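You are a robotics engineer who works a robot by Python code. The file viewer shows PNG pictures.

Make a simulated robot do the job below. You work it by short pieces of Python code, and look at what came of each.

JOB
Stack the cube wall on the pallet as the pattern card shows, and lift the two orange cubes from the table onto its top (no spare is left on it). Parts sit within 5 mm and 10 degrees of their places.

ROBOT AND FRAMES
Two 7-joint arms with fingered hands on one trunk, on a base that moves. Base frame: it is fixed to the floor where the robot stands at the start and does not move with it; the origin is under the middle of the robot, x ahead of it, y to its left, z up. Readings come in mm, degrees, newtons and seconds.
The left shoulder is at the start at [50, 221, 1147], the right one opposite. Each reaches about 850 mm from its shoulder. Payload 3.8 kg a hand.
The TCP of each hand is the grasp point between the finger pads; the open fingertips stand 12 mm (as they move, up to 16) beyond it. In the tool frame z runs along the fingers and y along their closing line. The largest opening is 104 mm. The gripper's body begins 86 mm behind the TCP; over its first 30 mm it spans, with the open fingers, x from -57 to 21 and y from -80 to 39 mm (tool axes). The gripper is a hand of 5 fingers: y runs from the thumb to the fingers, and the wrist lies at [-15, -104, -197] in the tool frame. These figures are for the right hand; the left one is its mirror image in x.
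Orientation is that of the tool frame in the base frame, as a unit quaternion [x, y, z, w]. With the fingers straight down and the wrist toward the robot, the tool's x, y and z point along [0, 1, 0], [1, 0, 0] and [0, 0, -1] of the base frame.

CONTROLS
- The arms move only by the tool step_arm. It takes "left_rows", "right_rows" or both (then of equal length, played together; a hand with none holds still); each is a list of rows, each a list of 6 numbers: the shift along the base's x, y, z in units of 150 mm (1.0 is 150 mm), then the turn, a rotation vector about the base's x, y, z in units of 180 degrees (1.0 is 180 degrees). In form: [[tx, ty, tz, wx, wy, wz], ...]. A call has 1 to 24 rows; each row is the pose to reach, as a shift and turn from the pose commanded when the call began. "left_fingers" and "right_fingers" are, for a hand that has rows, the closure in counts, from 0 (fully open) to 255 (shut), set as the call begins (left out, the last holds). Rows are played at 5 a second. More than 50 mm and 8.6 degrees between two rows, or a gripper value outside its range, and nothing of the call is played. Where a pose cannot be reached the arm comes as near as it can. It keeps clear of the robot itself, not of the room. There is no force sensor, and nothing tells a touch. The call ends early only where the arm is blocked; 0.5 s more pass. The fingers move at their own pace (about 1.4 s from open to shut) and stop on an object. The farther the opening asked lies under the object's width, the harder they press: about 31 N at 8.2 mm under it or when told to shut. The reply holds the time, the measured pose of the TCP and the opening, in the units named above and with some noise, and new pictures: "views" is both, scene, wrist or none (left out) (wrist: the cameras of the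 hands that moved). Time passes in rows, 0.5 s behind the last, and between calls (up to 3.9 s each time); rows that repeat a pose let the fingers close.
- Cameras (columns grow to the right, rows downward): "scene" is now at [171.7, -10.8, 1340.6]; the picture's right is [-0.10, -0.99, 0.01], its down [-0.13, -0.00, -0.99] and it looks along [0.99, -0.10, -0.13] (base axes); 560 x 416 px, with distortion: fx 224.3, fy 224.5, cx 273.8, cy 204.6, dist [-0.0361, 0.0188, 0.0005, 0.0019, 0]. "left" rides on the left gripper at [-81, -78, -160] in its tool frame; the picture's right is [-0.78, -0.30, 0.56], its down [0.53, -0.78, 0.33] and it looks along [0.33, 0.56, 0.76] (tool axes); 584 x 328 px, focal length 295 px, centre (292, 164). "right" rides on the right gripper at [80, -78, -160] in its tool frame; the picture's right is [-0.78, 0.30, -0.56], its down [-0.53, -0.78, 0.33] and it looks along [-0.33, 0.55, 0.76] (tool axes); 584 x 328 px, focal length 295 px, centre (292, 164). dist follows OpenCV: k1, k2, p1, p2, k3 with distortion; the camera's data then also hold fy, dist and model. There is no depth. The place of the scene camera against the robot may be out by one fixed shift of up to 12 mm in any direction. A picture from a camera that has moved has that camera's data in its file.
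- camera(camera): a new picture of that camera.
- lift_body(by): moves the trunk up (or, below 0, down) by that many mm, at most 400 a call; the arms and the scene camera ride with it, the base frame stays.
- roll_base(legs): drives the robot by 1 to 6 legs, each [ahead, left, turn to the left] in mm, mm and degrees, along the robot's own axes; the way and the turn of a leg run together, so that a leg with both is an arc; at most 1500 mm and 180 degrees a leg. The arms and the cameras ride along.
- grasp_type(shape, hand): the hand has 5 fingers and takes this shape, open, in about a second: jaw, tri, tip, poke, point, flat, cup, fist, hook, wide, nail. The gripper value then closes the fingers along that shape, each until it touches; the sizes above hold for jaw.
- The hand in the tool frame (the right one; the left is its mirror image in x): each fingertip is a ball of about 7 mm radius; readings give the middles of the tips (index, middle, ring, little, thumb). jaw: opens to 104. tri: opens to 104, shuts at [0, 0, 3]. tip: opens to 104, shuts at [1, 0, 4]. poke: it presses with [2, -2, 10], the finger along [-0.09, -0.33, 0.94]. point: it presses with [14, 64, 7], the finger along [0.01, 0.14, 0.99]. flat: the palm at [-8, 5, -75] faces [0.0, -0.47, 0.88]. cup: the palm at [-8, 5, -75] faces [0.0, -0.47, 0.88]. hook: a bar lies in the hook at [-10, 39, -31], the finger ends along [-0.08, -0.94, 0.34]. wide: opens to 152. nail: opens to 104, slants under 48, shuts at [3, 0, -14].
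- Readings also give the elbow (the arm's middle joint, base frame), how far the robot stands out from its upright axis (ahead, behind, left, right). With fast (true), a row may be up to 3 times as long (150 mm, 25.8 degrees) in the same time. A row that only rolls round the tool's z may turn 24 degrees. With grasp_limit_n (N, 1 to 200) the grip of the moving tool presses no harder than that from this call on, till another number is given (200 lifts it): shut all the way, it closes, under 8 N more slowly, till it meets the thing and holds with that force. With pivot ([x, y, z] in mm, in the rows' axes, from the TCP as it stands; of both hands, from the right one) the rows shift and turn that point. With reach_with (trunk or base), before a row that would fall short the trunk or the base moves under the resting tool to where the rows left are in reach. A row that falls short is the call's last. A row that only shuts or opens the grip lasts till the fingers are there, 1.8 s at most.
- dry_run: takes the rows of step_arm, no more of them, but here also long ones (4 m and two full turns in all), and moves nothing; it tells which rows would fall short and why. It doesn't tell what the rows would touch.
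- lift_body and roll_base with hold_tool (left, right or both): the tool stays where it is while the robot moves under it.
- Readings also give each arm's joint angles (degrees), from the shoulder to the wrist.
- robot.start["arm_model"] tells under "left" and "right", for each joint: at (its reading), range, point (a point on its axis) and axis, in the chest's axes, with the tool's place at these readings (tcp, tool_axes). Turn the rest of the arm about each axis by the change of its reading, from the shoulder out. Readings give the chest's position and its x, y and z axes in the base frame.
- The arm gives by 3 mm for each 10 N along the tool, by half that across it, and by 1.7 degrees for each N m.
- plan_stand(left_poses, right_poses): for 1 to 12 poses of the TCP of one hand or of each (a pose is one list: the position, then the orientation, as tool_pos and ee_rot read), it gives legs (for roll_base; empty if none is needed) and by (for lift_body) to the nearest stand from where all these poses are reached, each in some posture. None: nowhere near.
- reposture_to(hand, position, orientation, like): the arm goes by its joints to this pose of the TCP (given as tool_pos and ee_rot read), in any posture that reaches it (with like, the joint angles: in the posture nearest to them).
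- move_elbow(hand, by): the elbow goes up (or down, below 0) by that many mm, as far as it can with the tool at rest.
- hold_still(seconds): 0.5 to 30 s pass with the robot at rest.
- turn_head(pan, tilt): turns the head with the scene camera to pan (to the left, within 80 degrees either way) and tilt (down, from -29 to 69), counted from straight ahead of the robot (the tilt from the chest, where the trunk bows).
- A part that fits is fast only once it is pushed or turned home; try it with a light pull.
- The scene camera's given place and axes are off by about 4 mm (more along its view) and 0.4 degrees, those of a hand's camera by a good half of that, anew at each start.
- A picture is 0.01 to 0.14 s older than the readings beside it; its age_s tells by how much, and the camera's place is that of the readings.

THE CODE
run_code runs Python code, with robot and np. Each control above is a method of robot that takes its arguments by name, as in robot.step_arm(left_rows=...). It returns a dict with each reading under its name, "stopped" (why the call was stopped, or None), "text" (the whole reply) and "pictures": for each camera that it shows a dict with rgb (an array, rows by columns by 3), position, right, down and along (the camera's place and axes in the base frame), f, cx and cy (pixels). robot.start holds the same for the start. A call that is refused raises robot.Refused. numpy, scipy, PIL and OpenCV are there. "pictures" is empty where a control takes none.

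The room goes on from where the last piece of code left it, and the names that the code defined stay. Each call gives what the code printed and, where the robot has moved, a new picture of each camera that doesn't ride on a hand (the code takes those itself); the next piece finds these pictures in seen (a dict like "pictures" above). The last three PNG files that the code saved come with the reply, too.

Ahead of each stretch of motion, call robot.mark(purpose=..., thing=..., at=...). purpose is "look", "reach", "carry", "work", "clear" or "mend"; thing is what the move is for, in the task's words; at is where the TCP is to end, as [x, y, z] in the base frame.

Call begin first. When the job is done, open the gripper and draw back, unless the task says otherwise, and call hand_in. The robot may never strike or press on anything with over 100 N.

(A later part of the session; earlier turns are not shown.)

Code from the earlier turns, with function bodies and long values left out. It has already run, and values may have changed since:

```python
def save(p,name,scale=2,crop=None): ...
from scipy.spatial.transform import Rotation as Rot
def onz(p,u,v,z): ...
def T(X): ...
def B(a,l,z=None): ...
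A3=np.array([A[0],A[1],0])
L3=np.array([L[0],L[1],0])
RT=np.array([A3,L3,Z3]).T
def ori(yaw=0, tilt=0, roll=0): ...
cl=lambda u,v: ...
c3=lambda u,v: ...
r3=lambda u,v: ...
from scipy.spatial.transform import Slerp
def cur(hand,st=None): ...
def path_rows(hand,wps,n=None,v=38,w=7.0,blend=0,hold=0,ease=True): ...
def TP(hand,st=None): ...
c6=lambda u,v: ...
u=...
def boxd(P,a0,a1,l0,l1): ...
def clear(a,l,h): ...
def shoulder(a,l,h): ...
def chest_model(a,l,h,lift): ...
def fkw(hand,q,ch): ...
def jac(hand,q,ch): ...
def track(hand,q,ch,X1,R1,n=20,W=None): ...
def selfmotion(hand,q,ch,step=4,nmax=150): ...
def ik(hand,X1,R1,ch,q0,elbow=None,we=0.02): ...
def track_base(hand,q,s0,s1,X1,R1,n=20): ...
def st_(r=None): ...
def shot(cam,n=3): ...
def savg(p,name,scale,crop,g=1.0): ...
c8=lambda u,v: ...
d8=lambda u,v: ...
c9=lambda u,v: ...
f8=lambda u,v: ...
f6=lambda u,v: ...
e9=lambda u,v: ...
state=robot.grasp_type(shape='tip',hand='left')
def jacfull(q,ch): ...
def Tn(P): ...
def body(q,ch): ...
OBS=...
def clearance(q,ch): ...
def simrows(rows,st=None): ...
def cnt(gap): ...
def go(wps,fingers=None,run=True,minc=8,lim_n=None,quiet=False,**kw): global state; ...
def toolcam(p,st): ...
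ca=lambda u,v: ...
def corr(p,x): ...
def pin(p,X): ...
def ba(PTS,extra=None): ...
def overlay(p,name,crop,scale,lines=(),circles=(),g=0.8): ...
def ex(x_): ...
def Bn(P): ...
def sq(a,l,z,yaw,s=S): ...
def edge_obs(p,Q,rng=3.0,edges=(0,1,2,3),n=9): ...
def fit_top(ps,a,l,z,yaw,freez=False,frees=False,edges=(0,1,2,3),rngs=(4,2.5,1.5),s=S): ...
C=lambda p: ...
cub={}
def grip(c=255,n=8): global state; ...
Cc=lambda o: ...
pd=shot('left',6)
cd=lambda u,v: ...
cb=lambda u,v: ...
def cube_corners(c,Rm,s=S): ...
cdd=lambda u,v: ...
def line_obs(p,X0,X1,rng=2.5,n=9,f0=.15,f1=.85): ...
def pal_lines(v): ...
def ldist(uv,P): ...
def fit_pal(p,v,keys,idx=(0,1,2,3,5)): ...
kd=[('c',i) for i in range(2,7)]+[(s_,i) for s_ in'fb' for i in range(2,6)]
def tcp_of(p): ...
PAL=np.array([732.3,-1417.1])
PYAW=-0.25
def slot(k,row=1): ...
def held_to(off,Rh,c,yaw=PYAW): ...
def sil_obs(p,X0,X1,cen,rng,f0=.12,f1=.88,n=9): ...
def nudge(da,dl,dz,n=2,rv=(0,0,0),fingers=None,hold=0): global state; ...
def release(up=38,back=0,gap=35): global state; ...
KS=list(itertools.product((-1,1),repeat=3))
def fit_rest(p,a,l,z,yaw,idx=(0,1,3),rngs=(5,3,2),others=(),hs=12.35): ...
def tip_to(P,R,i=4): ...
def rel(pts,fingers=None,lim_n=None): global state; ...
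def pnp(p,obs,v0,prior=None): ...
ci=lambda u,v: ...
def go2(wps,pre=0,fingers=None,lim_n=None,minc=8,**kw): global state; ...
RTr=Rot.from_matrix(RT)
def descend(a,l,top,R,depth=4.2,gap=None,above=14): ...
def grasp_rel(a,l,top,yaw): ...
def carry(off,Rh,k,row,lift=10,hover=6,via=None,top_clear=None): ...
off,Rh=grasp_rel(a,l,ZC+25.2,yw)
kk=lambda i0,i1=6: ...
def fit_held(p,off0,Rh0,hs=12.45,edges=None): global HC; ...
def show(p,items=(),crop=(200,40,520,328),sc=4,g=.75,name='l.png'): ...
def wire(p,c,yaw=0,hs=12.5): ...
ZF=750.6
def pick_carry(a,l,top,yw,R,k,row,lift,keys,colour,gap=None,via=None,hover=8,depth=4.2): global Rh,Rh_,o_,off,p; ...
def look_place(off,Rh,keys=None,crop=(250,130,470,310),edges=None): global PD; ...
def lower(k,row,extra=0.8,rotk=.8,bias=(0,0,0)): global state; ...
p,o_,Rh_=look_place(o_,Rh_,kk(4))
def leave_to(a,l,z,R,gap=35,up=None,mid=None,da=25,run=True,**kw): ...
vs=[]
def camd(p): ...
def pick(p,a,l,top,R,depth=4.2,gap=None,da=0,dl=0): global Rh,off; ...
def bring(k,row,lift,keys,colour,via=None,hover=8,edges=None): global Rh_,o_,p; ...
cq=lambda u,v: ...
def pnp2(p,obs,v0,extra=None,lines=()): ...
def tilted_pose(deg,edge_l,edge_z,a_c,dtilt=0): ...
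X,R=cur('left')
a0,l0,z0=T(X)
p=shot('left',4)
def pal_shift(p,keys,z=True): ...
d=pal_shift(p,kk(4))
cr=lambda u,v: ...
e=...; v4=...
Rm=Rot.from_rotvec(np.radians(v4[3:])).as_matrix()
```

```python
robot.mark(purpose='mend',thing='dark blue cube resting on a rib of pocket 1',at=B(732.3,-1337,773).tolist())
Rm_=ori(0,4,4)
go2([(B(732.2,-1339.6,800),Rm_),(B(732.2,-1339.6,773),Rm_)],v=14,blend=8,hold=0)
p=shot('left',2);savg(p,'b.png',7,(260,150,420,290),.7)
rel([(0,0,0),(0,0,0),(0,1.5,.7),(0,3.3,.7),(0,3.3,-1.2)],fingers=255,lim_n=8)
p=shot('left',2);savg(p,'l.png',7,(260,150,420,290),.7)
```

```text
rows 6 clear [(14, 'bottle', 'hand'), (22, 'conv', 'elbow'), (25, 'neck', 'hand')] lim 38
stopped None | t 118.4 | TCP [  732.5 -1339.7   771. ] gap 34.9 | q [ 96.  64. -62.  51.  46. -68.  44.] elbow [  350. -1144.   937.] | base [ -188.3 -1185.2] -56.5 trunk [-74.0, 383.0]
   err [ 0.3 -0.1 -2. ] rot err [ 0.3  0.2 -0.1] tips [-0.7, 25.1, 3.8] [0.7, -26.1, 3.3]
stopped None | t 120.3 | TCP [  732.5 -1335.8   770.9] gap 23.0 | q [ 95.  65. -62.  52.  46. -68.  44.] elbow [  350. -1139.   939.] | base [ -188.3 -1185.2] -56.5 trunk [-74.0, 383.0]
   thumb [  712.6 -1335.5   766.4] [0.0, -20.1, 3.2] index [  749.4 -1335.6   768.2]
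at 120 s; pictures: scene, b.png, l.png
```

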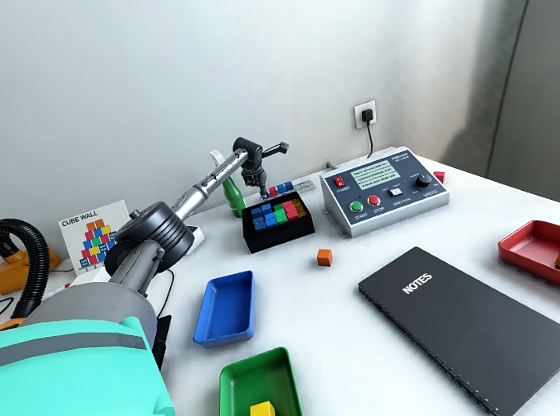

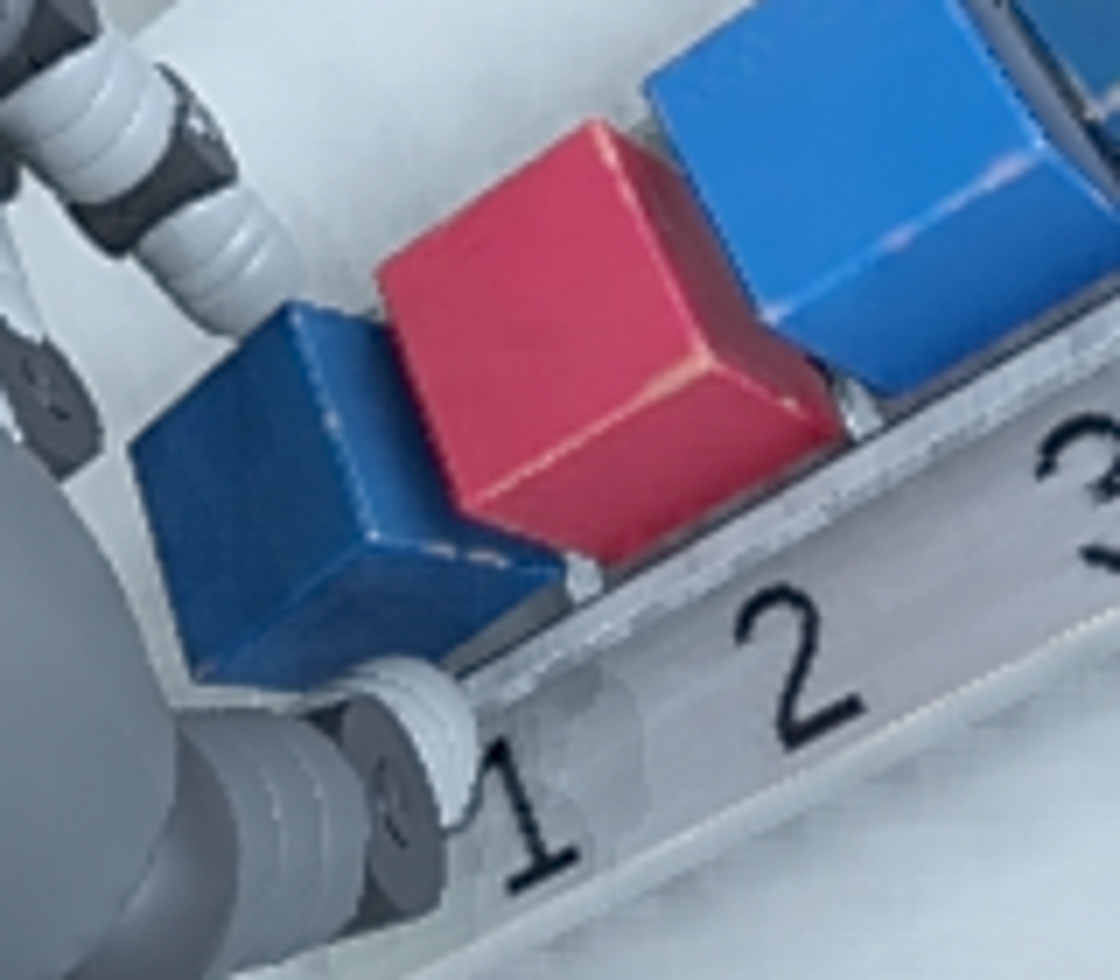

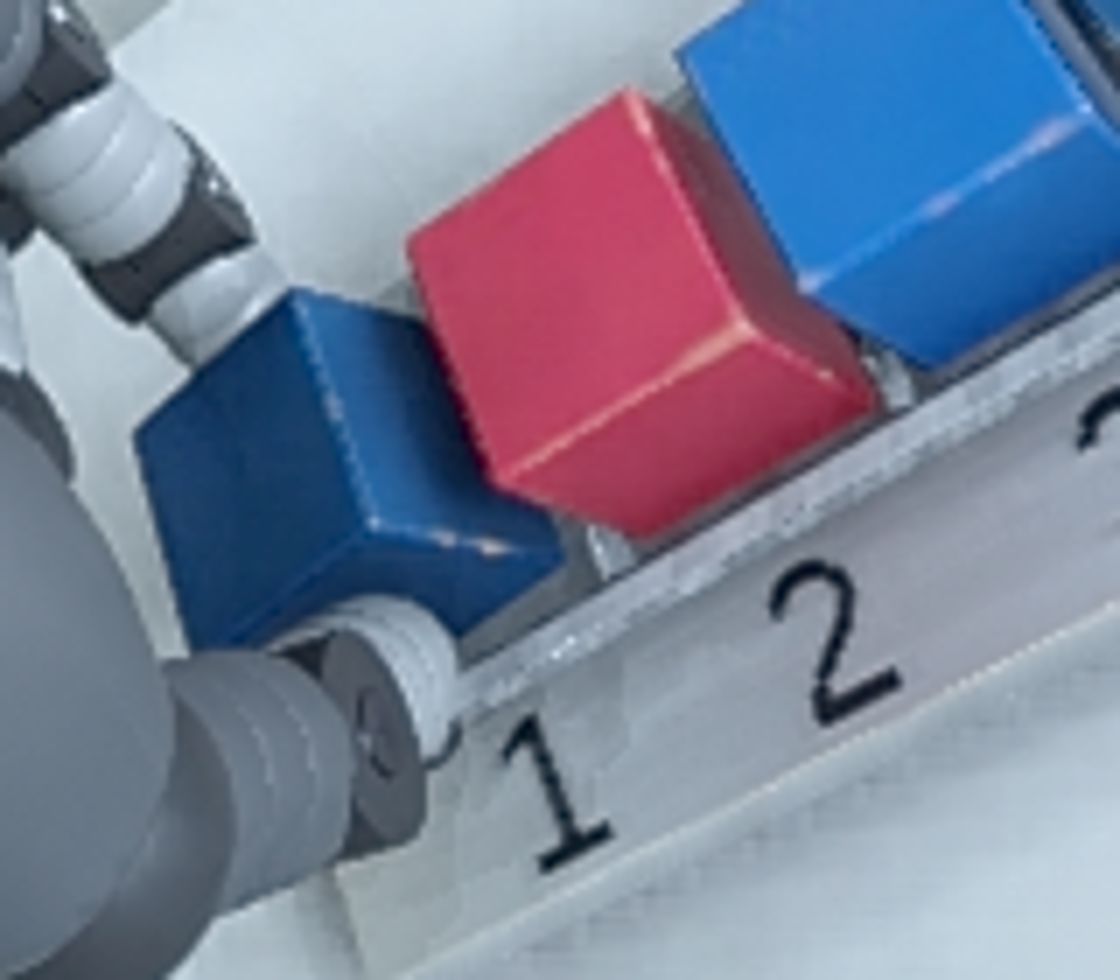

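```python
CMD=list(cur('left'))
def step(rows,gain=.25,**a):
    global state,CMD
    state=robot.step_arm(left_rows=rows,**a)
    r=np.array(rows[-1]);dR=Rot.from_rotvec(r[3:]*np.pi);pv=np.array(a.get('pivot',[0,0,0.]))
    Xp=CMD[0]+r[:3]*150+pv-dR.apply(pv);Rp_=dR*CMD[1]
    X,R=cur('left');e=X-Xp
    if state['stopped'] or np.linalg.norm(e)>8: CMD=[X,R]
    else: CMD=[Xp+gain*e,Rot.from_rotvec((R*Rp_.inv()).as_rotvec()*gain)*Rp_]
    st_();print('   off cmd',e@RT,'tips',state['left_fingertips'][0],state['left_fingertips'][4])
    if state['stopped']: raise RuntimeError(state['stopped'])
def path2(wps,v=32,w=7,blend=12,hold=0):
    """wps: (X,R[,speed]); from the commanded pose"""
    X0,R0_=CMD;P=np.array([X0]+[np.array(p[0],float) for p in wps]);Rs=[R0_]+[p[1] for p in wps]
    seg=[max(np.linalg.norm(P[i+1]-P[i])/(wps[i][2] if len(wps[i])>2 else v),np.degrees((Rs[i+1]*Rs[i].inv()).magnitude())/w,1e-3) for i in range(len(wps))]
    S_=np.r_[0,np.cumsum(seg)];sl=Slerp(S_,Rot.concatenate(Rs))
    def pos(t):
        X=np.array([np.interp(t,S_,P[:,k]) for k in range(3)])
        for i in range(1,len(P)-1):
            l0=np.linalg.norm(P[i]-P[i-1]);l1=np.linalg.norm(P[i+1]-P[i])
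            if l0<1 or l1<1 or not blend: continue
            f0=min(blend/l0,.5);f1=min(blend/l1,.5);ta=S_[i]-f0*seg[i-1];tb=S_[i]+f1*seg[i]
            if ta<t<tb:
                u=.5*(t-ta)/(S_[i]-ta) if t<S_[i] else .5+.5*(t-S_[i])/(tb-S_[i])
                X=(1-u)**2*(P[i]+(P[i-1]-P[i])*f0)+2*u*(1-u)*P[i]+u*u*(P[i]+(P[i+1]-P[i])*f1)
        return X
    n=max(2,int(np.ceil(S_[-1]+1.2)));wt=np.ones(n)
    if n>=3: wt[0]=.55;wt[-1]=.35
    if n>=5: wt[-2]=.75
    ts=np.minimum(np.cumsum(wt)/wt.sum()*S_[-1],S_[-1])
    rows=[((pos(t)-X0)/150).tolist()+((sl(t)*R0_.inv()).as_rotvec()/np.pi).tolist() for t in ts]
    return rows+[rows[-1]]*hold
def go3(wps,pre=0,fingers=None,lim_n=None,minc=8,run=True,**kw):
    rows=[[0.]*6]*pre+path2(wps,**kw)
    w,q,lim=simrows(rows);print('rows',len(rows),'clear',w,'lim',lim,'' if run else q)
    chunks=[rows] if len(rows)<=24 else None
    d=robot.dry_run(left_rows=rows if len(rows)<=24 else rows[::-2][::-1])['text']
    if not d.startswith('every row'):
        print(d.split('\n')[0])
        if run: raise RuntimeError('reach')
    if not run: return
    if w[0][0]<minc: raise RuntimeError('clearance')
    if len(rows)>24: raise RuntimeError('too many rows')
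    a={}
    if fingers is not None: a['left_fingers']=fingers
    if lim_n is not None: a['grasp_limit_n']=lim_n
    step(rows,**a)
def leave_to(a,l,z,R,gap=35,up=None,mid=None,da=25,pre=1,**kw):
    X,R0_=CMD;a0,l0,z0=T(X);zu=max(z0+30,832) if up is None else up
    wp=[(B(a0,l0,z0+18),R0_,16),(B(a0-6,l0,zu),R0_)]+(mid or [])+[(B(a+da,l,max(z+3,zu)),R),(B(a,l,z),R,18)]
    go3(wp,pre=pre,fingers=cnt(gap),hold=0,**kw)
R6=ori(0,5,-17)
robot.mark(purpose='reach',thing='dark blue cube in row 4 of the box',at=B(569,-1301,800).tolist())
leave_to(569,-1303,828,R6,mid=[(B(660,-1330,835),ori(0,5,-3))],gap=34,pre=2)
p=shot('left',3);print(camd(p))
vs=[]
for k in('N4','B4','G2','R3'):
    v,e,n=fit_top(C(p),*cub[k][:4]);print(k,v,e,n,cub[k]);vs.append(v)
show(p,vs,crop=(200,0,520,328))
d=pal_shift(p,kk(4),z=False);print(d)
u,w=pin(C(p),B(*slot(2)))[0];crop=(int(u)-50,max(0,int(w)-40),int(u)+50,max(0,int(w)-40)+80)
overlay(C(p),'b.png',crop,11,sum([wire(C(p),slot(k)+d) for k in(1,2,3)],[]),g=.7)
```

```text
rows 12 clear [(-8, 'bottle', 'hand'), (-1, 'neck', 'hand'), (12, 'head', 'hand')] lim 32 
Traceback (most recent call last):
  File "code81", line 55, in <module>
    leave_to(569,-1303,828,R6,mid=[(B(660,-1330,835),ori(0,5,-3))],gap=34,pre=2)
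    ~~~~~~~~^^^^^^^^^^^^^^^^^^^^^^^^^^^^^^^^^^^^^^^^^^^^^^^^^^^^^^^^^^^^^^^^^^^^
  File "code81", line 52, in leave_to
    go3(wp,pre=pre,fingers=cnt(gap),hold=0,**kw)
    ~~~^^^^^^^^^^^^^^^^^^^^^^^^^^^^^^^^^^^^^^^^^
  File "code81", line 43, in go3
    if w[0][0]<minc: raise RuntimeError('clearance')
                     ^^^^^^^^^^^^^^^^^^^^^^^^^^^^^^^
RuntimeError: clearance
at 120 s; pictures: scene
```

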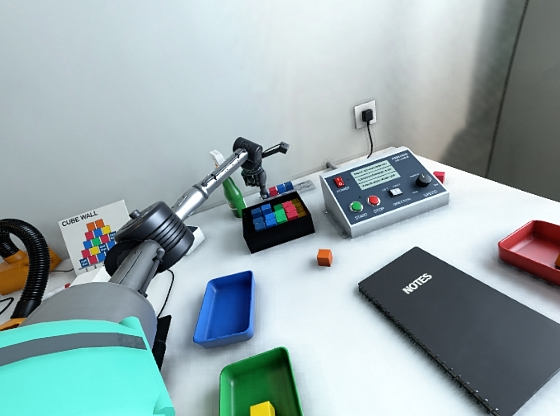

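```python
leave_to(569,-1302,828,R6,mid=[(B(650,-1358,838),ori(0,5,3)),(B(590,-1335,836),ori(0,5,-7))],gap=34,pre=2,da=1)
p=shot('left',3);print(camd(p))
vs=[]
for k in('N4','B4','G2','R3'):
    v,e,n=fit_top(C(p),*cub[k][:4]);print(k,v,e,n,cub[k]);vs.append(v)
show(p,vs,crop=(200,0,520,328))
d=pal_shift(p,kk(4),z=False);print(d)
u,w=pin(C(p),B(*slot(2)))[0];crop=(int(u)-50,max(0,int(w)-40),int(u)+50,max(0,int(w)-40)+80)
overlay(C(p),'b.png',crop,11,sum([wire(C(p),slot(k)+d) for k in(1,2,3)],[]),g=.7)
```

```text
rows 12 clear [(11, 'bottle', 'hand'), (20, 'neck', 'hand'), (21, 'conv', 'elbow')] lim 32 
stopped None | t 123.9 | TCP [  569.3 -1303.5   826.6] gap 34.6 | q [ 91. 108. -68. 112.  62. -58.  77.] elbow [ 270. -955.  999.] | base [ -188.3 -1185.2] -56.5 trunk [-74.0, 383.0]
   off cmd [ 0.3 -1.5 -1.4] tips [-0.3, 23.1, 3.6] [0.0, -25.3, 2.4]
[ 1.1 -1.   0.5]
N4 [  569.8 -1300.6   804.5    -0.5    25. ] 0.12 [[0, 8, 9, 7]] [  568.2 -1301.2   804.5     0.     25. ]
B4 [  572.4 -1330.7   804.5    -3.3    25. ] 0.15 [[4, 9, 9, 9]] [  571.2 -1330.2   804.5    -3.7    25. ]
G2 [  516.8 -1360.6   804.5    -0.1    25. ] 0.11 [[9, 9, 9, 9]] [  515.9 -1359.5   804.5     1.5    25. ]
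R3 [  545.7 -1389.    804.5    -1.8    25. ] 0.14 [[9, 9, 9, 9]] [  544.6 -1388.3   804.5    -0.8    25. ]
[-0.4  0.   0. ]
at 124 s; pictures: scene, l.png, b.png
```

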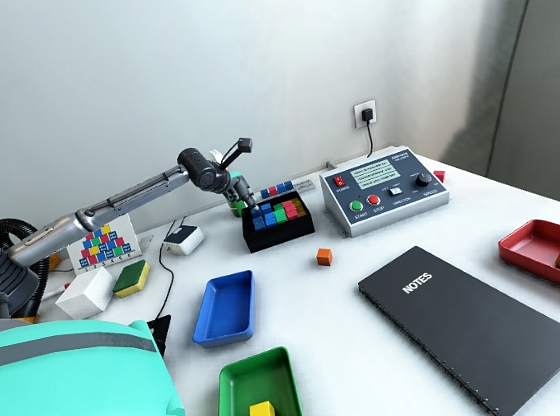

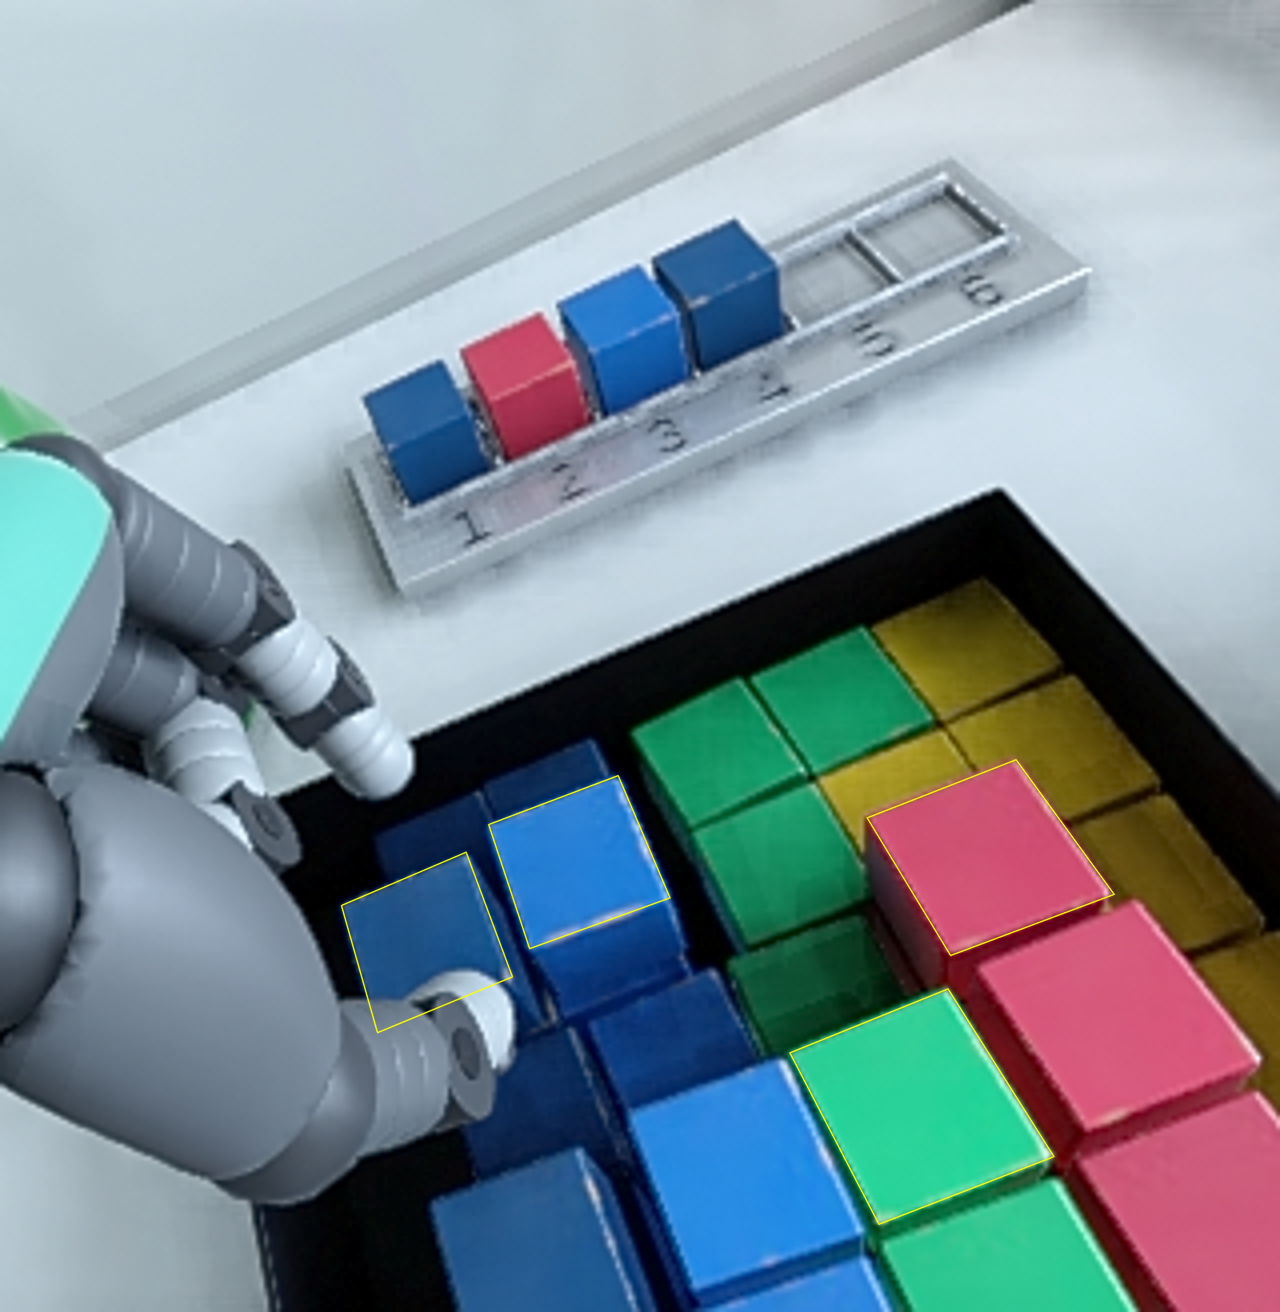

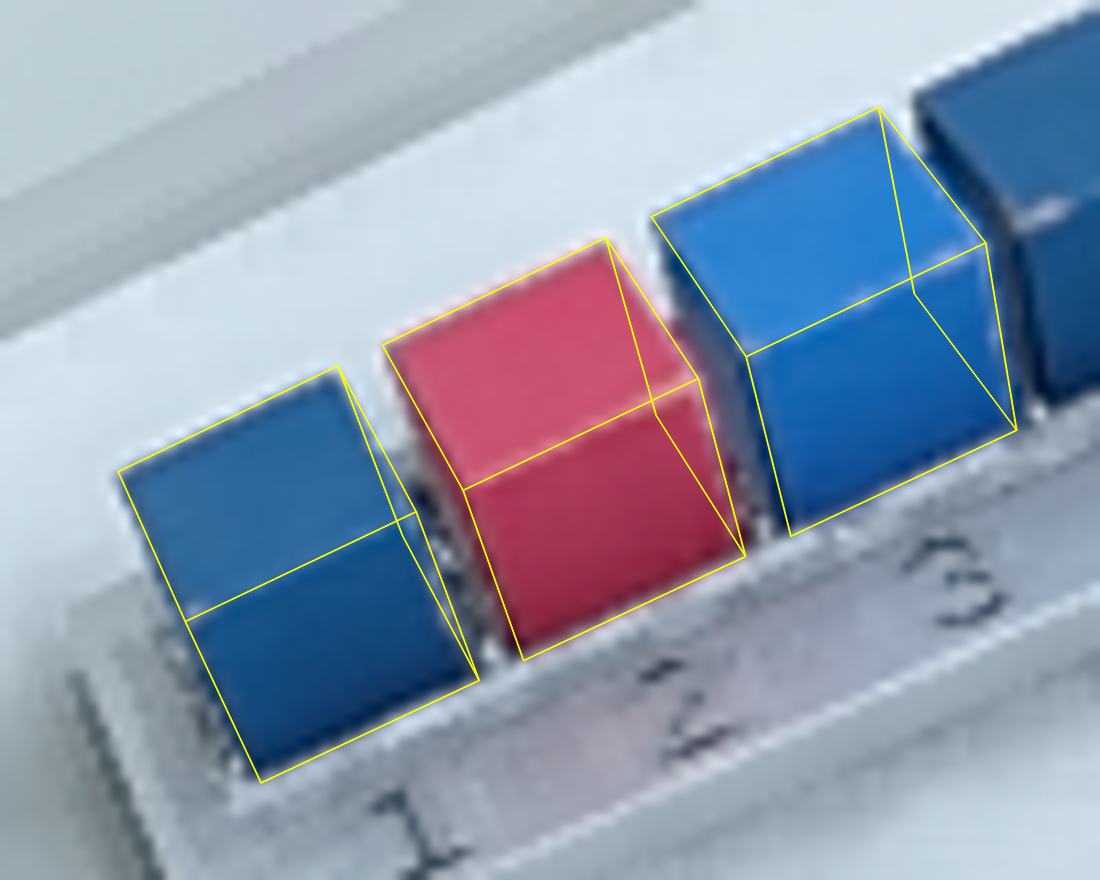

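```python
def pick(p,a,l,top,R,depth=4.2,gap=None,da=0,dl=0):
    global off,Rh
    d=T(tcp_of(p)[0])-T(CMD[0]);a-=d[0]*.6;l-=d[1]*.6;top-=d[2]*.3
    Xt=B(a+da,l+dl,top-depth)-R.apply([0,0,3.2])*[1,1,0];z=T(CMD[0])[2]
    wp=[(Xt+[0,0,depth+13],R)] if z>top+16 else []
    go3(wp+[(Xt,R)],fingers=None if gap is None else cnt(gap),v=11,blend=6)
    X,R1=CMD
    off=R1.inv().apply(B(a,l,top-12.5)-X);ax=R1.apply([0,1,0]);hy=np.degrees(np.arctan2(ax@L3,ax@A3))
    Rh=R1.inv()*RTr*Rot.from_euler('z',hy,degrees=True);axh=Rh.apply([1,0,0]);off=off-axh*((off-[0,0,4])@axh)
def carry(off,Rh,k,row,lift=10,hover=6,via=None):
    X,R=CMD;a,l,z=T(X);Xt,Rt=held_to(off,Rh,slot(k,row));at,lt,zt=T(Xt)
    zc=max(z+lift,838);zo=zt+25+10
    wp=[(B(a,l,z+min(lift,28)),R,16)]+([(B(a,l,zc),R)] if zc>z+min(lift,28)+1 else [])+(via or [])
    wp+=[(B(670,lt+(l-lt)*.08,max(zc,zo+6)),Rt),(B(at,lt,max(zo+6,zt+hover+6)),Rt,26),(B(at,lt,zt+hover),Rt,13)]
    return wp
def bring(k,row,lift,keys,colour,via=None,hover=8,edges=None,crop=(250,130,470,310)):
    global p,o_,Rh_
    robot.mark(purpose='carry',thing=colour+' cube to its place in the wall',at=B(*slot(k,row)).tolist())
    go3(carry(off,Rh,k,row,lift=lift,hover=hover,via=via),pre=2,fingers=255,lim_n=9,v=36,blend=12)
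    p,o_,Rh_=look_place(off,Rh,keys,edges=edges,crop=crop);print('to go',slot(k,row)+PD-HC[0])
def lower(k,row,extra=0.8,rotk=.8,bias=(0,0,0),stop=0):
    c,rw=HC;t=slot(k,row)+PD+bias+[0,0,stop];d=t-c;rv=np.clip(np.array([0,0,PYAW])-rw,-4,4)*rotk
    print('correction',d,rv);rows=[]
    prof=((1,.35),(1,.8),(1,1)) if d[2]>-14 else ((1,.12),(1,.4),(1,.68),(1,.9),(1,1))
    for fxy,fz in prof:
        rows.append((RT@np.array([d[0]*fxy,d[1]*fxy,(d[2]-extra)*fz])/150).tolist()+(RT@rv/180).tolist())
    step(rows,gain=.1,pivot=(B(*c)-tcp_of(p)[0]).tolist())
pick(p,569.8,-1300.6,804.7,R6)
bring(6,1,42,[('c',6),('f',5),('b',5),('f',4),('f',3)],'dark blue',via=[(B(600,-1390,846),R6)],hover=10)
```

```text
rows 4 clear [(5, 'box', 'hand'), (42, 'micro', 'elbow'), (48, 'bottle', 'hand')] lim 31 
Traceback (most recent call last):
  File "code83", line 29, in <module>
    pick(p,569.8,-1300.6,804.7,R6)
    ~~~~^^^^^^^^^^^^^^^^^^^^^^^^^^
  File "code83", line 7, in pick
    go3(wp+[(Xt,R)],fingers=None if gap is None else cnt(gap),v=11,blend=6)
    ~~~^^^^^^^^^^^^^^^^^^^^^^^^^^^^^^^^^^^^^^^^^^^^^^^^^^^^^^^^^^^^^^^^^^^^
  File "code81", line 43, in go3
    if w[0][0]<minc: raise RuntimeError('clearance')
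                     ^^^^^^^^^^^^^^^^^^^^^^^^^^^^^^^
RuntimeError: clearance
at 124 s; pictures: scene
```

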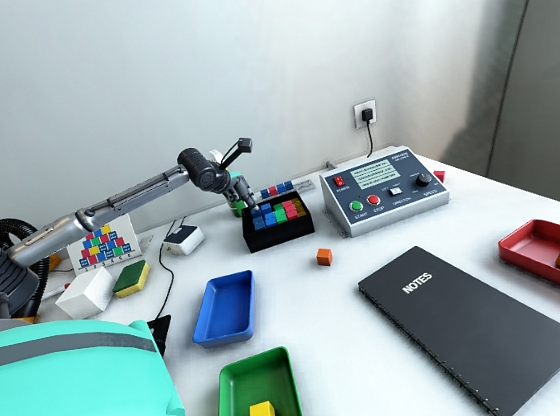

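```python
OBS['box']=(469,609,-1434,-1258,746,802)
pick(p,569.8,-1300.6,804.7,R6)
pq=shot('left',1);show(pq,name='b.png',crop=(230,130,450,328))
bring(6,1,42,[('c',6),('f',5),('b',5),('f',4),('f',3)],'dark blue',via=[(B(600,-1390,846),R6)],hover=10)
```

```text
rows 4 clear [(10, 'box', 'hand'), (42, 'micro', 'elbow'), (48, 'bottle', 'hand')] lim 31 
stopped None | t 125.2 | TCP [  569.9 -1298.9   799.4] gap 34.6 | q [ 89. 109. -71. 113.  60. -54.  80.] elbow [ 267. -956. 1002.] | base [ -188.3 -1185.2] -56.5 trunk [-74.0, 383.0]
   off cmd [ 1.2 -0.6 -1.3] tips [-0.3, 23.1, 3.6] [0.0, -25.3, 2.4]
rows 17 clear [(10, 'box', 'hand'), (26, 'conv', 'elbow'), (41, 'bottle', 'hand')] lim 31 
stopped None | t 129.7 | TCP [  729.8 -1492.5   782.2] gap 22.8 | q [ 99.  48. -58.  35.  49. -54.  50.] elbow [  340. -1228.   939.] | base [ -188.4 -1185.2] -56.5 trunk [-74.0, 383.0]
   off cmd [-1.8 -1.2  1.1] tips [-1.6, 17.0, 4.6] [-0.3, -18.4, 3.3]
held off [ 1.5 -0.4  7.8] centre [  731.4 -1493.7   774.5] rot [-0.2 -0.6 -0.9] res 0.08 [9, 9, 9, 7, 9]
cam TCP - reply [ 1.3 -0.3  0.3]
pallet shift [0.5 0.1 0.2] 0.18
to go [  1.    1.7 -11.2]
at 130 s; pictures: scene, b.png, l.png
```

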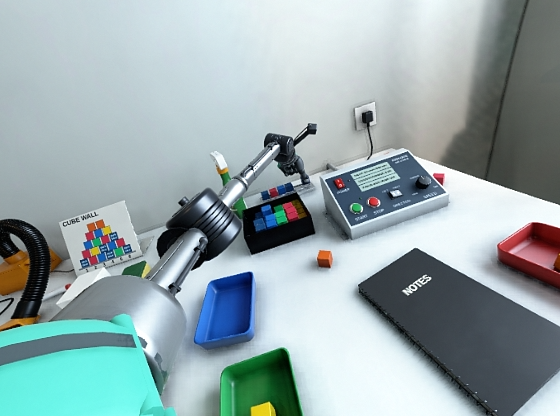

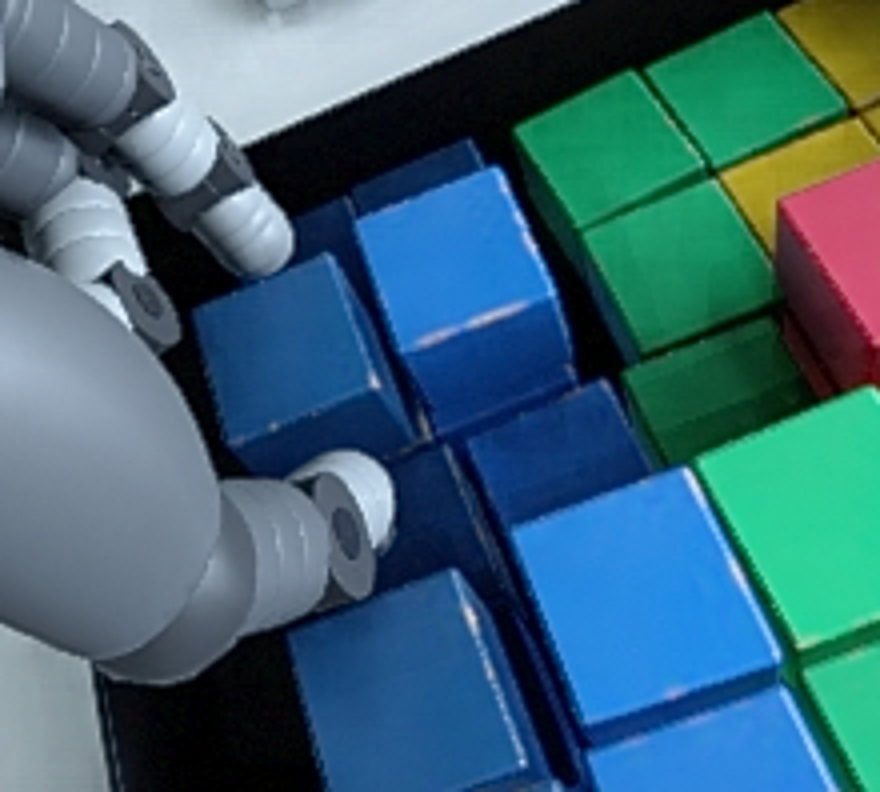

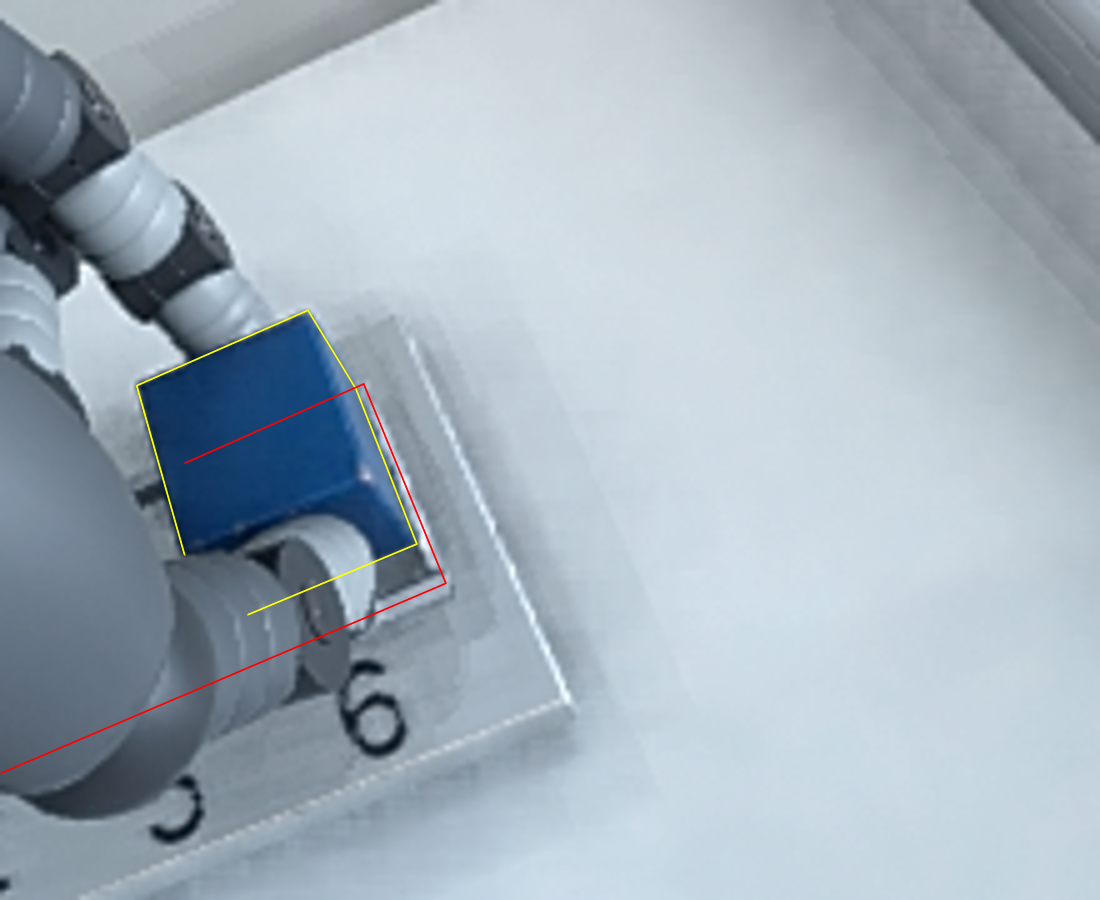

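```python
pcd=C(pd);dd=pal_shift(pd,kd)
cBR=T(onz(pcd,330+1040/6-.5,80+60/6-.5,ZF+dd[2]))-dd;cR2=T(onz(pcd,330+1500/6-.5,80+447/6-.5,ZF+dd[2]))-dd
fr0=T(onz(pcd,330+1500/6-.5,80+510/6-.5,ZF+dd[2]))-dd;fr1=T(onz(pcd,330+400/6-.5,80+1055/6-.5,ZF+dd[2]))-dd
print(cBR,cR2,fr0,fr1)
def refine_line(p,X0,X1,d):
    o=line_obs(p,B(*(X0+d)),B(*(X1+d)),3,15,.05,.95);return np.array([T(onz(p,u,w,ZF+d[2]))-d for u,w in o])
Q=refine_line(pcd,cBR,cR2,dd);lR=Q[:,1].mean();Q2=refine_line(pcd,fr0,fr1,dd);kf=np.polyfit(Q2[:,1],Q2[:,0],1);print(lR,Q[:,1].std(),np.polyval(kf,[-1517,-1317]))
_pl=pal_lines
def pal_lines(v):
    Ls=_pl(v);d=np.array([v[0]-PAL[0],v[1]-PAL[1],v[2]-753]);W=lambda a,l:B(*(np.array([a,l,ZF])+d))
    Ls[('R',0)]=(W(700,lR),W(752,lR))
    for i in range(6): l0=PAL[1]+(3-i)*30;Ls[('F',i)]=(W(np.polyval(kf,l0),l0),W(np.polyval(kf,l0-30),l0-30))
    Ls[('f',6)]=(Ls[('f',5)][0]*.35+Ls[('f',5)][1]*.65,Ls[('f',5)][1])
    return Ls
K6=[('c',6),('f',6),('R',0),('F',5),('F',4)]
p,o_,Rh_=look_place(off,Rh,K6,crop=(260,160,400,320));print(slot(6)+PD-HC[0])
```

```text
[  758.3 -1515.9   750.6] [  700.8 -1515.8   750.6] [  696.1 -1512.1   750.6] [  696.4 -1405.2   750.6]
-1515.6693677037176 0.0668645157145496 [696.1 696.7]
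held off [ 1.5 -0.4  7.8] centre [  731.4 -1493.7   774.5] rot [-0.1 -0.8 -1. ] res 0.09 [9, 9, 9, 7, 9]
cam TCP - reply [ 1.3 -0.3  0.3]
pallet shift [-1.2 -0.2  4. ] 0.13
[-0.6  1.4 -7.4]
at 130 s; pictures: l.png
```

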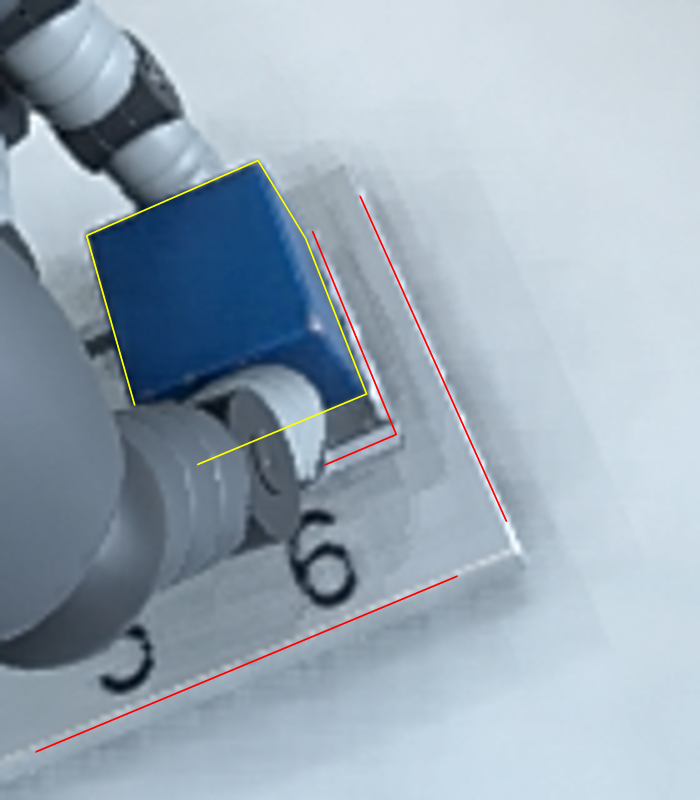

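```python
def look_place(off,Rh,keys=None,crop=(250,130,470,310),edges=None,freez=None):
    global PD
    p=shot('left',2);o_,Rh_,ln=fit_held(p,off,Rh,edges=edges);cd_=camd(p);PD=np.array([0,0,(T(tcp_of(p)[0])[2]-(TP('left')[2]+T(CMD[0])[2]+T(tcp_of(p)[0])[2])/3)])
    print('cam TCP - reply',cd_,'- cmd',T(tcp_of(p)[0])-T(CMD[0]))
    if keys:
        if freez is None: freez=sum(k[0]=='c' for k in keys)>=3
        v,e,_=fit_pal(C(p),[PAL[0],PAL[1],753+PD[2],PYAW,30,33.25],keys,idx=(0,1,2) if freez else (0,1));PD=v[:3]-[*PAL,753];print('pallet shift',PD,e);ln=ln+[(pin(C(p),l_),(255,0,0)) for k_,l_ in pal_lines(v).items() if k_ in keys]
    overlay(C(p),'l.png',crop,5,ln,g=.8);return p,o_,Rh_
p,o_,Rh_=look_place(off,Rh,K6)
lower(6,1)
p,o_,Rh_=look_place(o_,Rh_,K6,crop=(260,160,400,320));print(HC[0]-slot(6)-PD)
```

```text
held off [ 1.5 -0.4  7.8] centre [  731.4 -1493.7   774.5] rot [-0.2 -0.5 -0.9] res 0.1 [9, 9, 9, 7, 9]
cam TCP - reply [ 1.3 -0.3  0.3] - cmd [-0.1 -1.2  1.1]
pallet shift [ 0.1 -0.   0.5] 0.18
correction [  0.7   1.5 -11. ] [0.1 0.4 0.5]
stopped None | t 130.6 | TCP [  730.2 -1490.5   772.7] gap 21.6 | q [ 99.  47. -58.  32.  49. -53.  50.] elbow [  342. -1231.   935.] | base [ -188.4 -1185.2] -56.5 trunk [-74.0, 383.0]
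   off cmd [-1.7 -0.5  3.1] tips [0.0, 16.0, 2.7] [0.9, -19.5, 3.5]
held off [ 1.6 -0.4  8.6] centre [  731.1 -1491.1   764. ] rot [-2.7 -2.8  1.2] res 0.16 [9, 9, 9, 6, 9]
cam TCP - reply [ 0.5  0.4 -0. ] - cmd [-1.   0.   2.8]
pallet shift [-1.8  1.2  0.9] 0.21
[ 0.9 -0.2 -0.1]
at 131 s; pictures: scene, l.png
```

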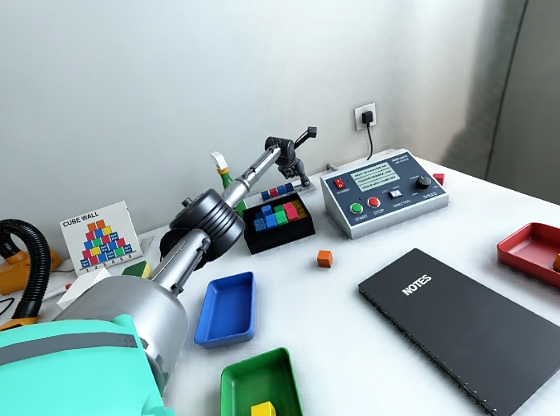

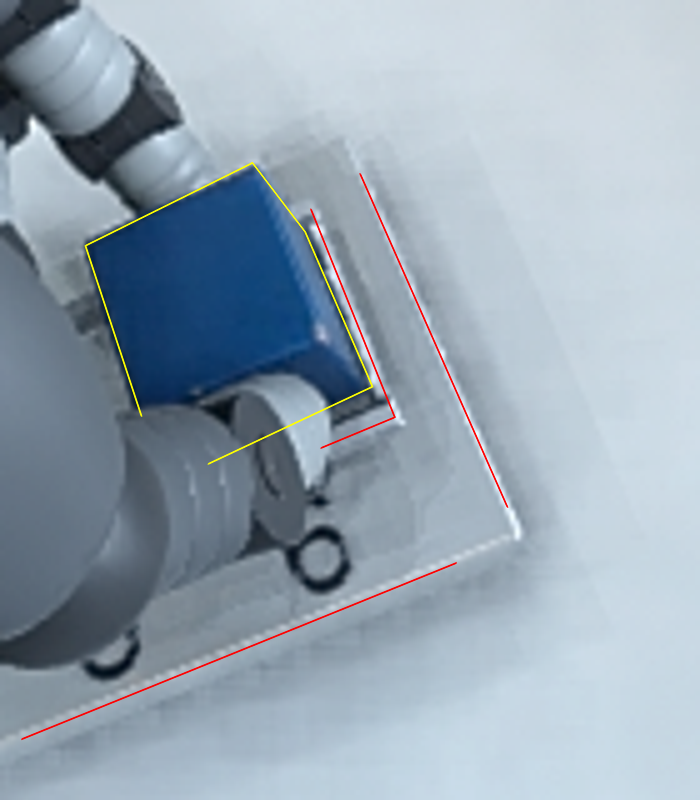

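```python
X,R=CMD;a0,l0,z0=T(X)
robot.mark(purpose='clear',thing='dark blue cube in pocket 6',at=B(690,-1440,840).tolist())
go3([(B(a0,l0,z0+20),R,16),(B(a0-4,l0,z0+40),R),(B(690,-1440,842),ori(-10,3,-8))],pre=1,fingers=cnt(36),v=30)
p=shot('left',3)
d=pal_shift(p,[('c',5),('f',4),('b',4),('R',0),('F',5),('F',4),('F',3)],z=False);print(d)
u,w=pin(C(p),B(*slot(5)))[0];crop=(int(u)-80,int(w)-65,int(u)+80,int(w)+65)
overlay(C(p),'l.png',crop,7,sum([wire(C(p),slot(k)+d) for k in(4,6)],[]),g=.7);savg(p,'b.png',7,crop,.7)
```

```text
rows 7 clear [(36, 'table', 'hand'), (42, 'conv', 'elbow'), (42, 'wall', 'hand')] lim 30 
stopped None | t 133.2 | TCP [  691.3 -1439.9   844. ] gap 36.5 | q [103.  62. -62.  57.  55. -69.  43.] elbow [  355. -1156.   956.] | base [ -188.3 -1185.2] -56.5 trunk [-74.0, 383.0]
   off cmd [1.3 0.1 2. ] tips [-0.2, 24.9, 3.4] [-0.1, -26.3, 2.9]
[-0.5  0.8  0. ]
at 133 s; pictures: scene, l.png, b.png
```

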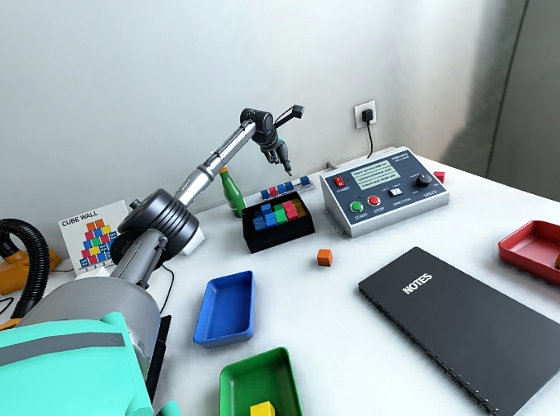

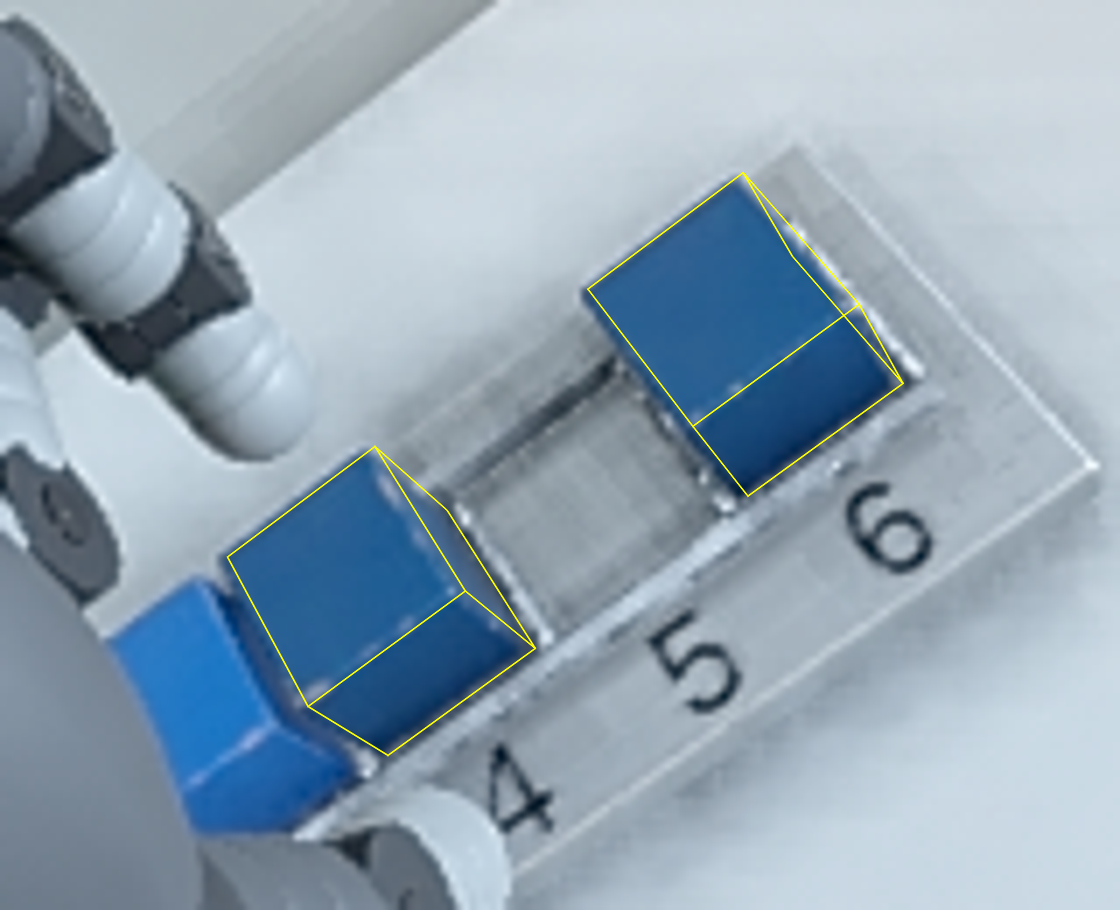

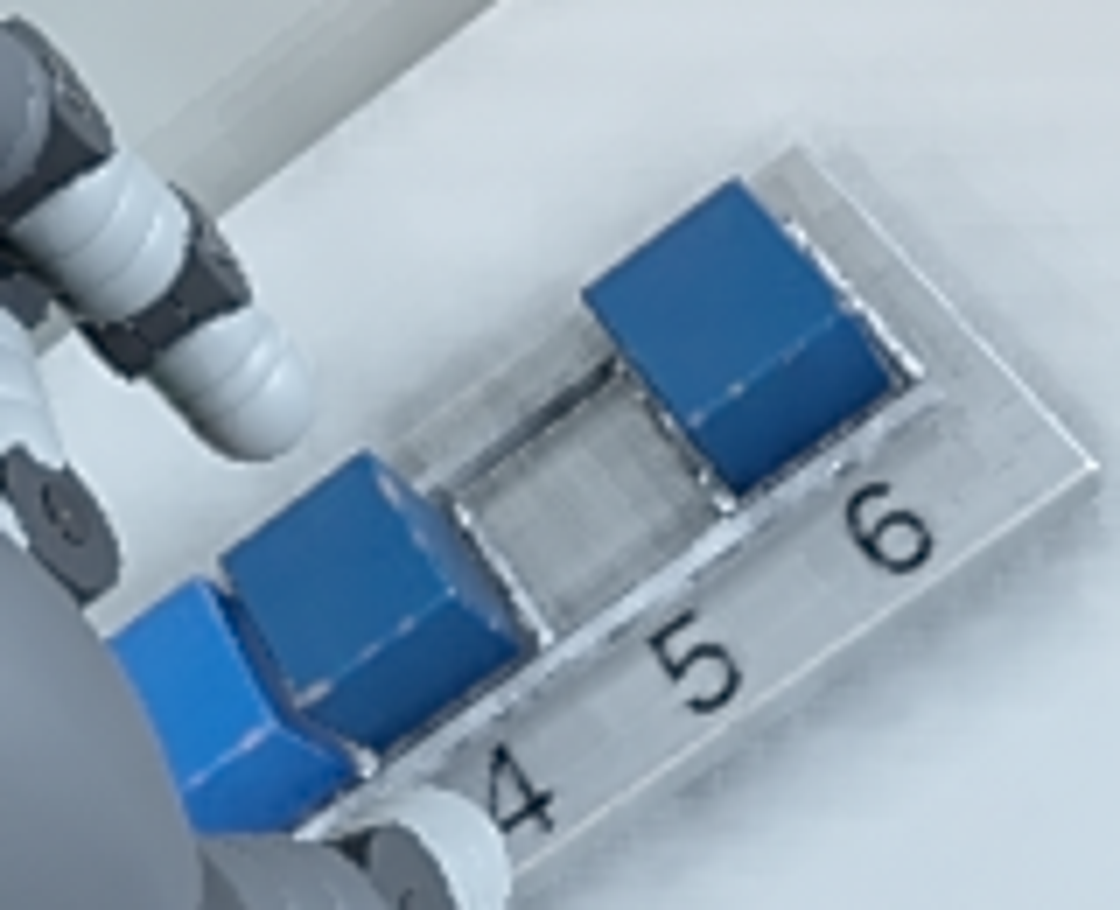

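```python
robot.mark(purpose='reach',thing='front row of four cubes in the box',at=B(487,-1345,795).tolist())
state=robot.grasp_type(shape='wide',hand='left');st_();print(state['left_fingertips'])
Rw_=ori(-90.5,0,0)
go3([(B(560,-1375,850),ori(-60,1,-2)),(B(487,-1345,840),Rw_),(B(487,-1345,824),Rw_,14)],fingers=int(round(255*(1-122/152))),v=36)
print(state['left_fingertips'])
p=shot('left',3);save(p,'l.png',2.4)
for k in('N1','B1','G1','R1','R2','G2'):
    v,e,n=fit_top(C(p),*cub[k][:4]);print(k,v,e,n,cub[k])
print(T(tcp_of(p)[0]))
ps=shot('scene',3);save(ps,'a.png',12,(225,150,330,245))
```

```text
stopped None | t 134.1 | TCP [  691.7 -1439.9   843.7] gap 149.7 | q [103.  62. -62.  57.  55. -69.  42.] elbow [  355. -1156.   956.] | base [ -188.3 -1185.2] -56.5 trunk [-74.0, 383.0]
[[-4.6, 79.8, -13.1], [10.9, 77.3, -10.2], [28.5, 74.2, -11.0], [45.3, 70.6, -29.2], [1.9, -82.6, -14.1]]
rows 14 clear [(35, 'conv', 'elbow'), (44, 'box', 'hand'), (73, 'micro', 'elbow')] lim 47 
stopped None | t 137.3 | TCP [  484.7 -1346.    825.7] gap 123.1 | q [ 88.  99. -60.  98. 116. -66. -38.] elbow [ 296. -989.  986.] | base [ -188.3 -1185.2] -56.5 trunk [-74.0, 383.0]
   off cmd [-2.3 -1.   1.7] tips [-6.0, 67.6, -2.9] [0.3, -67.5, -4.3]
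[[-6.0, 67.6, -2.9], [11.2, 68.4, -1.1], [26.4, 69.2, -4.9], [42.9, 65.9, -25.0], [0.3, -67.5, -4.3]]
N1 [  486.9 -1302.9   804.5    -2.     25. ] 0.15 [[9, 9, 8, 9]] [  487.3 -1301.9   804.5    -2.1    25. ]
B1 [  487.3 -1332.1   804.5    -1.9    25. ] 0.18 [[9, 9, 9, 9]] [  487.9 -1331.5   804.5    -2.1    25. ]
G1 [  487.3 -1359.6   804.5    -1.3    25. ] 0.19 [[9, 9, 9, 9]] [  487.9 -1359.2   804.5    -1.3    25. ]
R1 [  488.3 -1388.6   804.5     0.7    25. ] 0.11 [[8, 9, 9, 9]] [  488.9 -1388.    804.5     0.4    25. ]
R2 [  516.3 -1391.6   804.5     0.9    25. ] 0.16 [[9, 9, 9, 9]] [  516.8 -1391.    804.5     0.4    25. ]
G2 [  514.5 -1361.    804.5    -0.1    25. ] 0.04 [[9, 9, 0, 6]] [  515.9 -1359.5   804.5     1.5    25. ]
[  485.9 -1345.9   826.1]
at 137 s; pictures: scene, l.png, a.png
```

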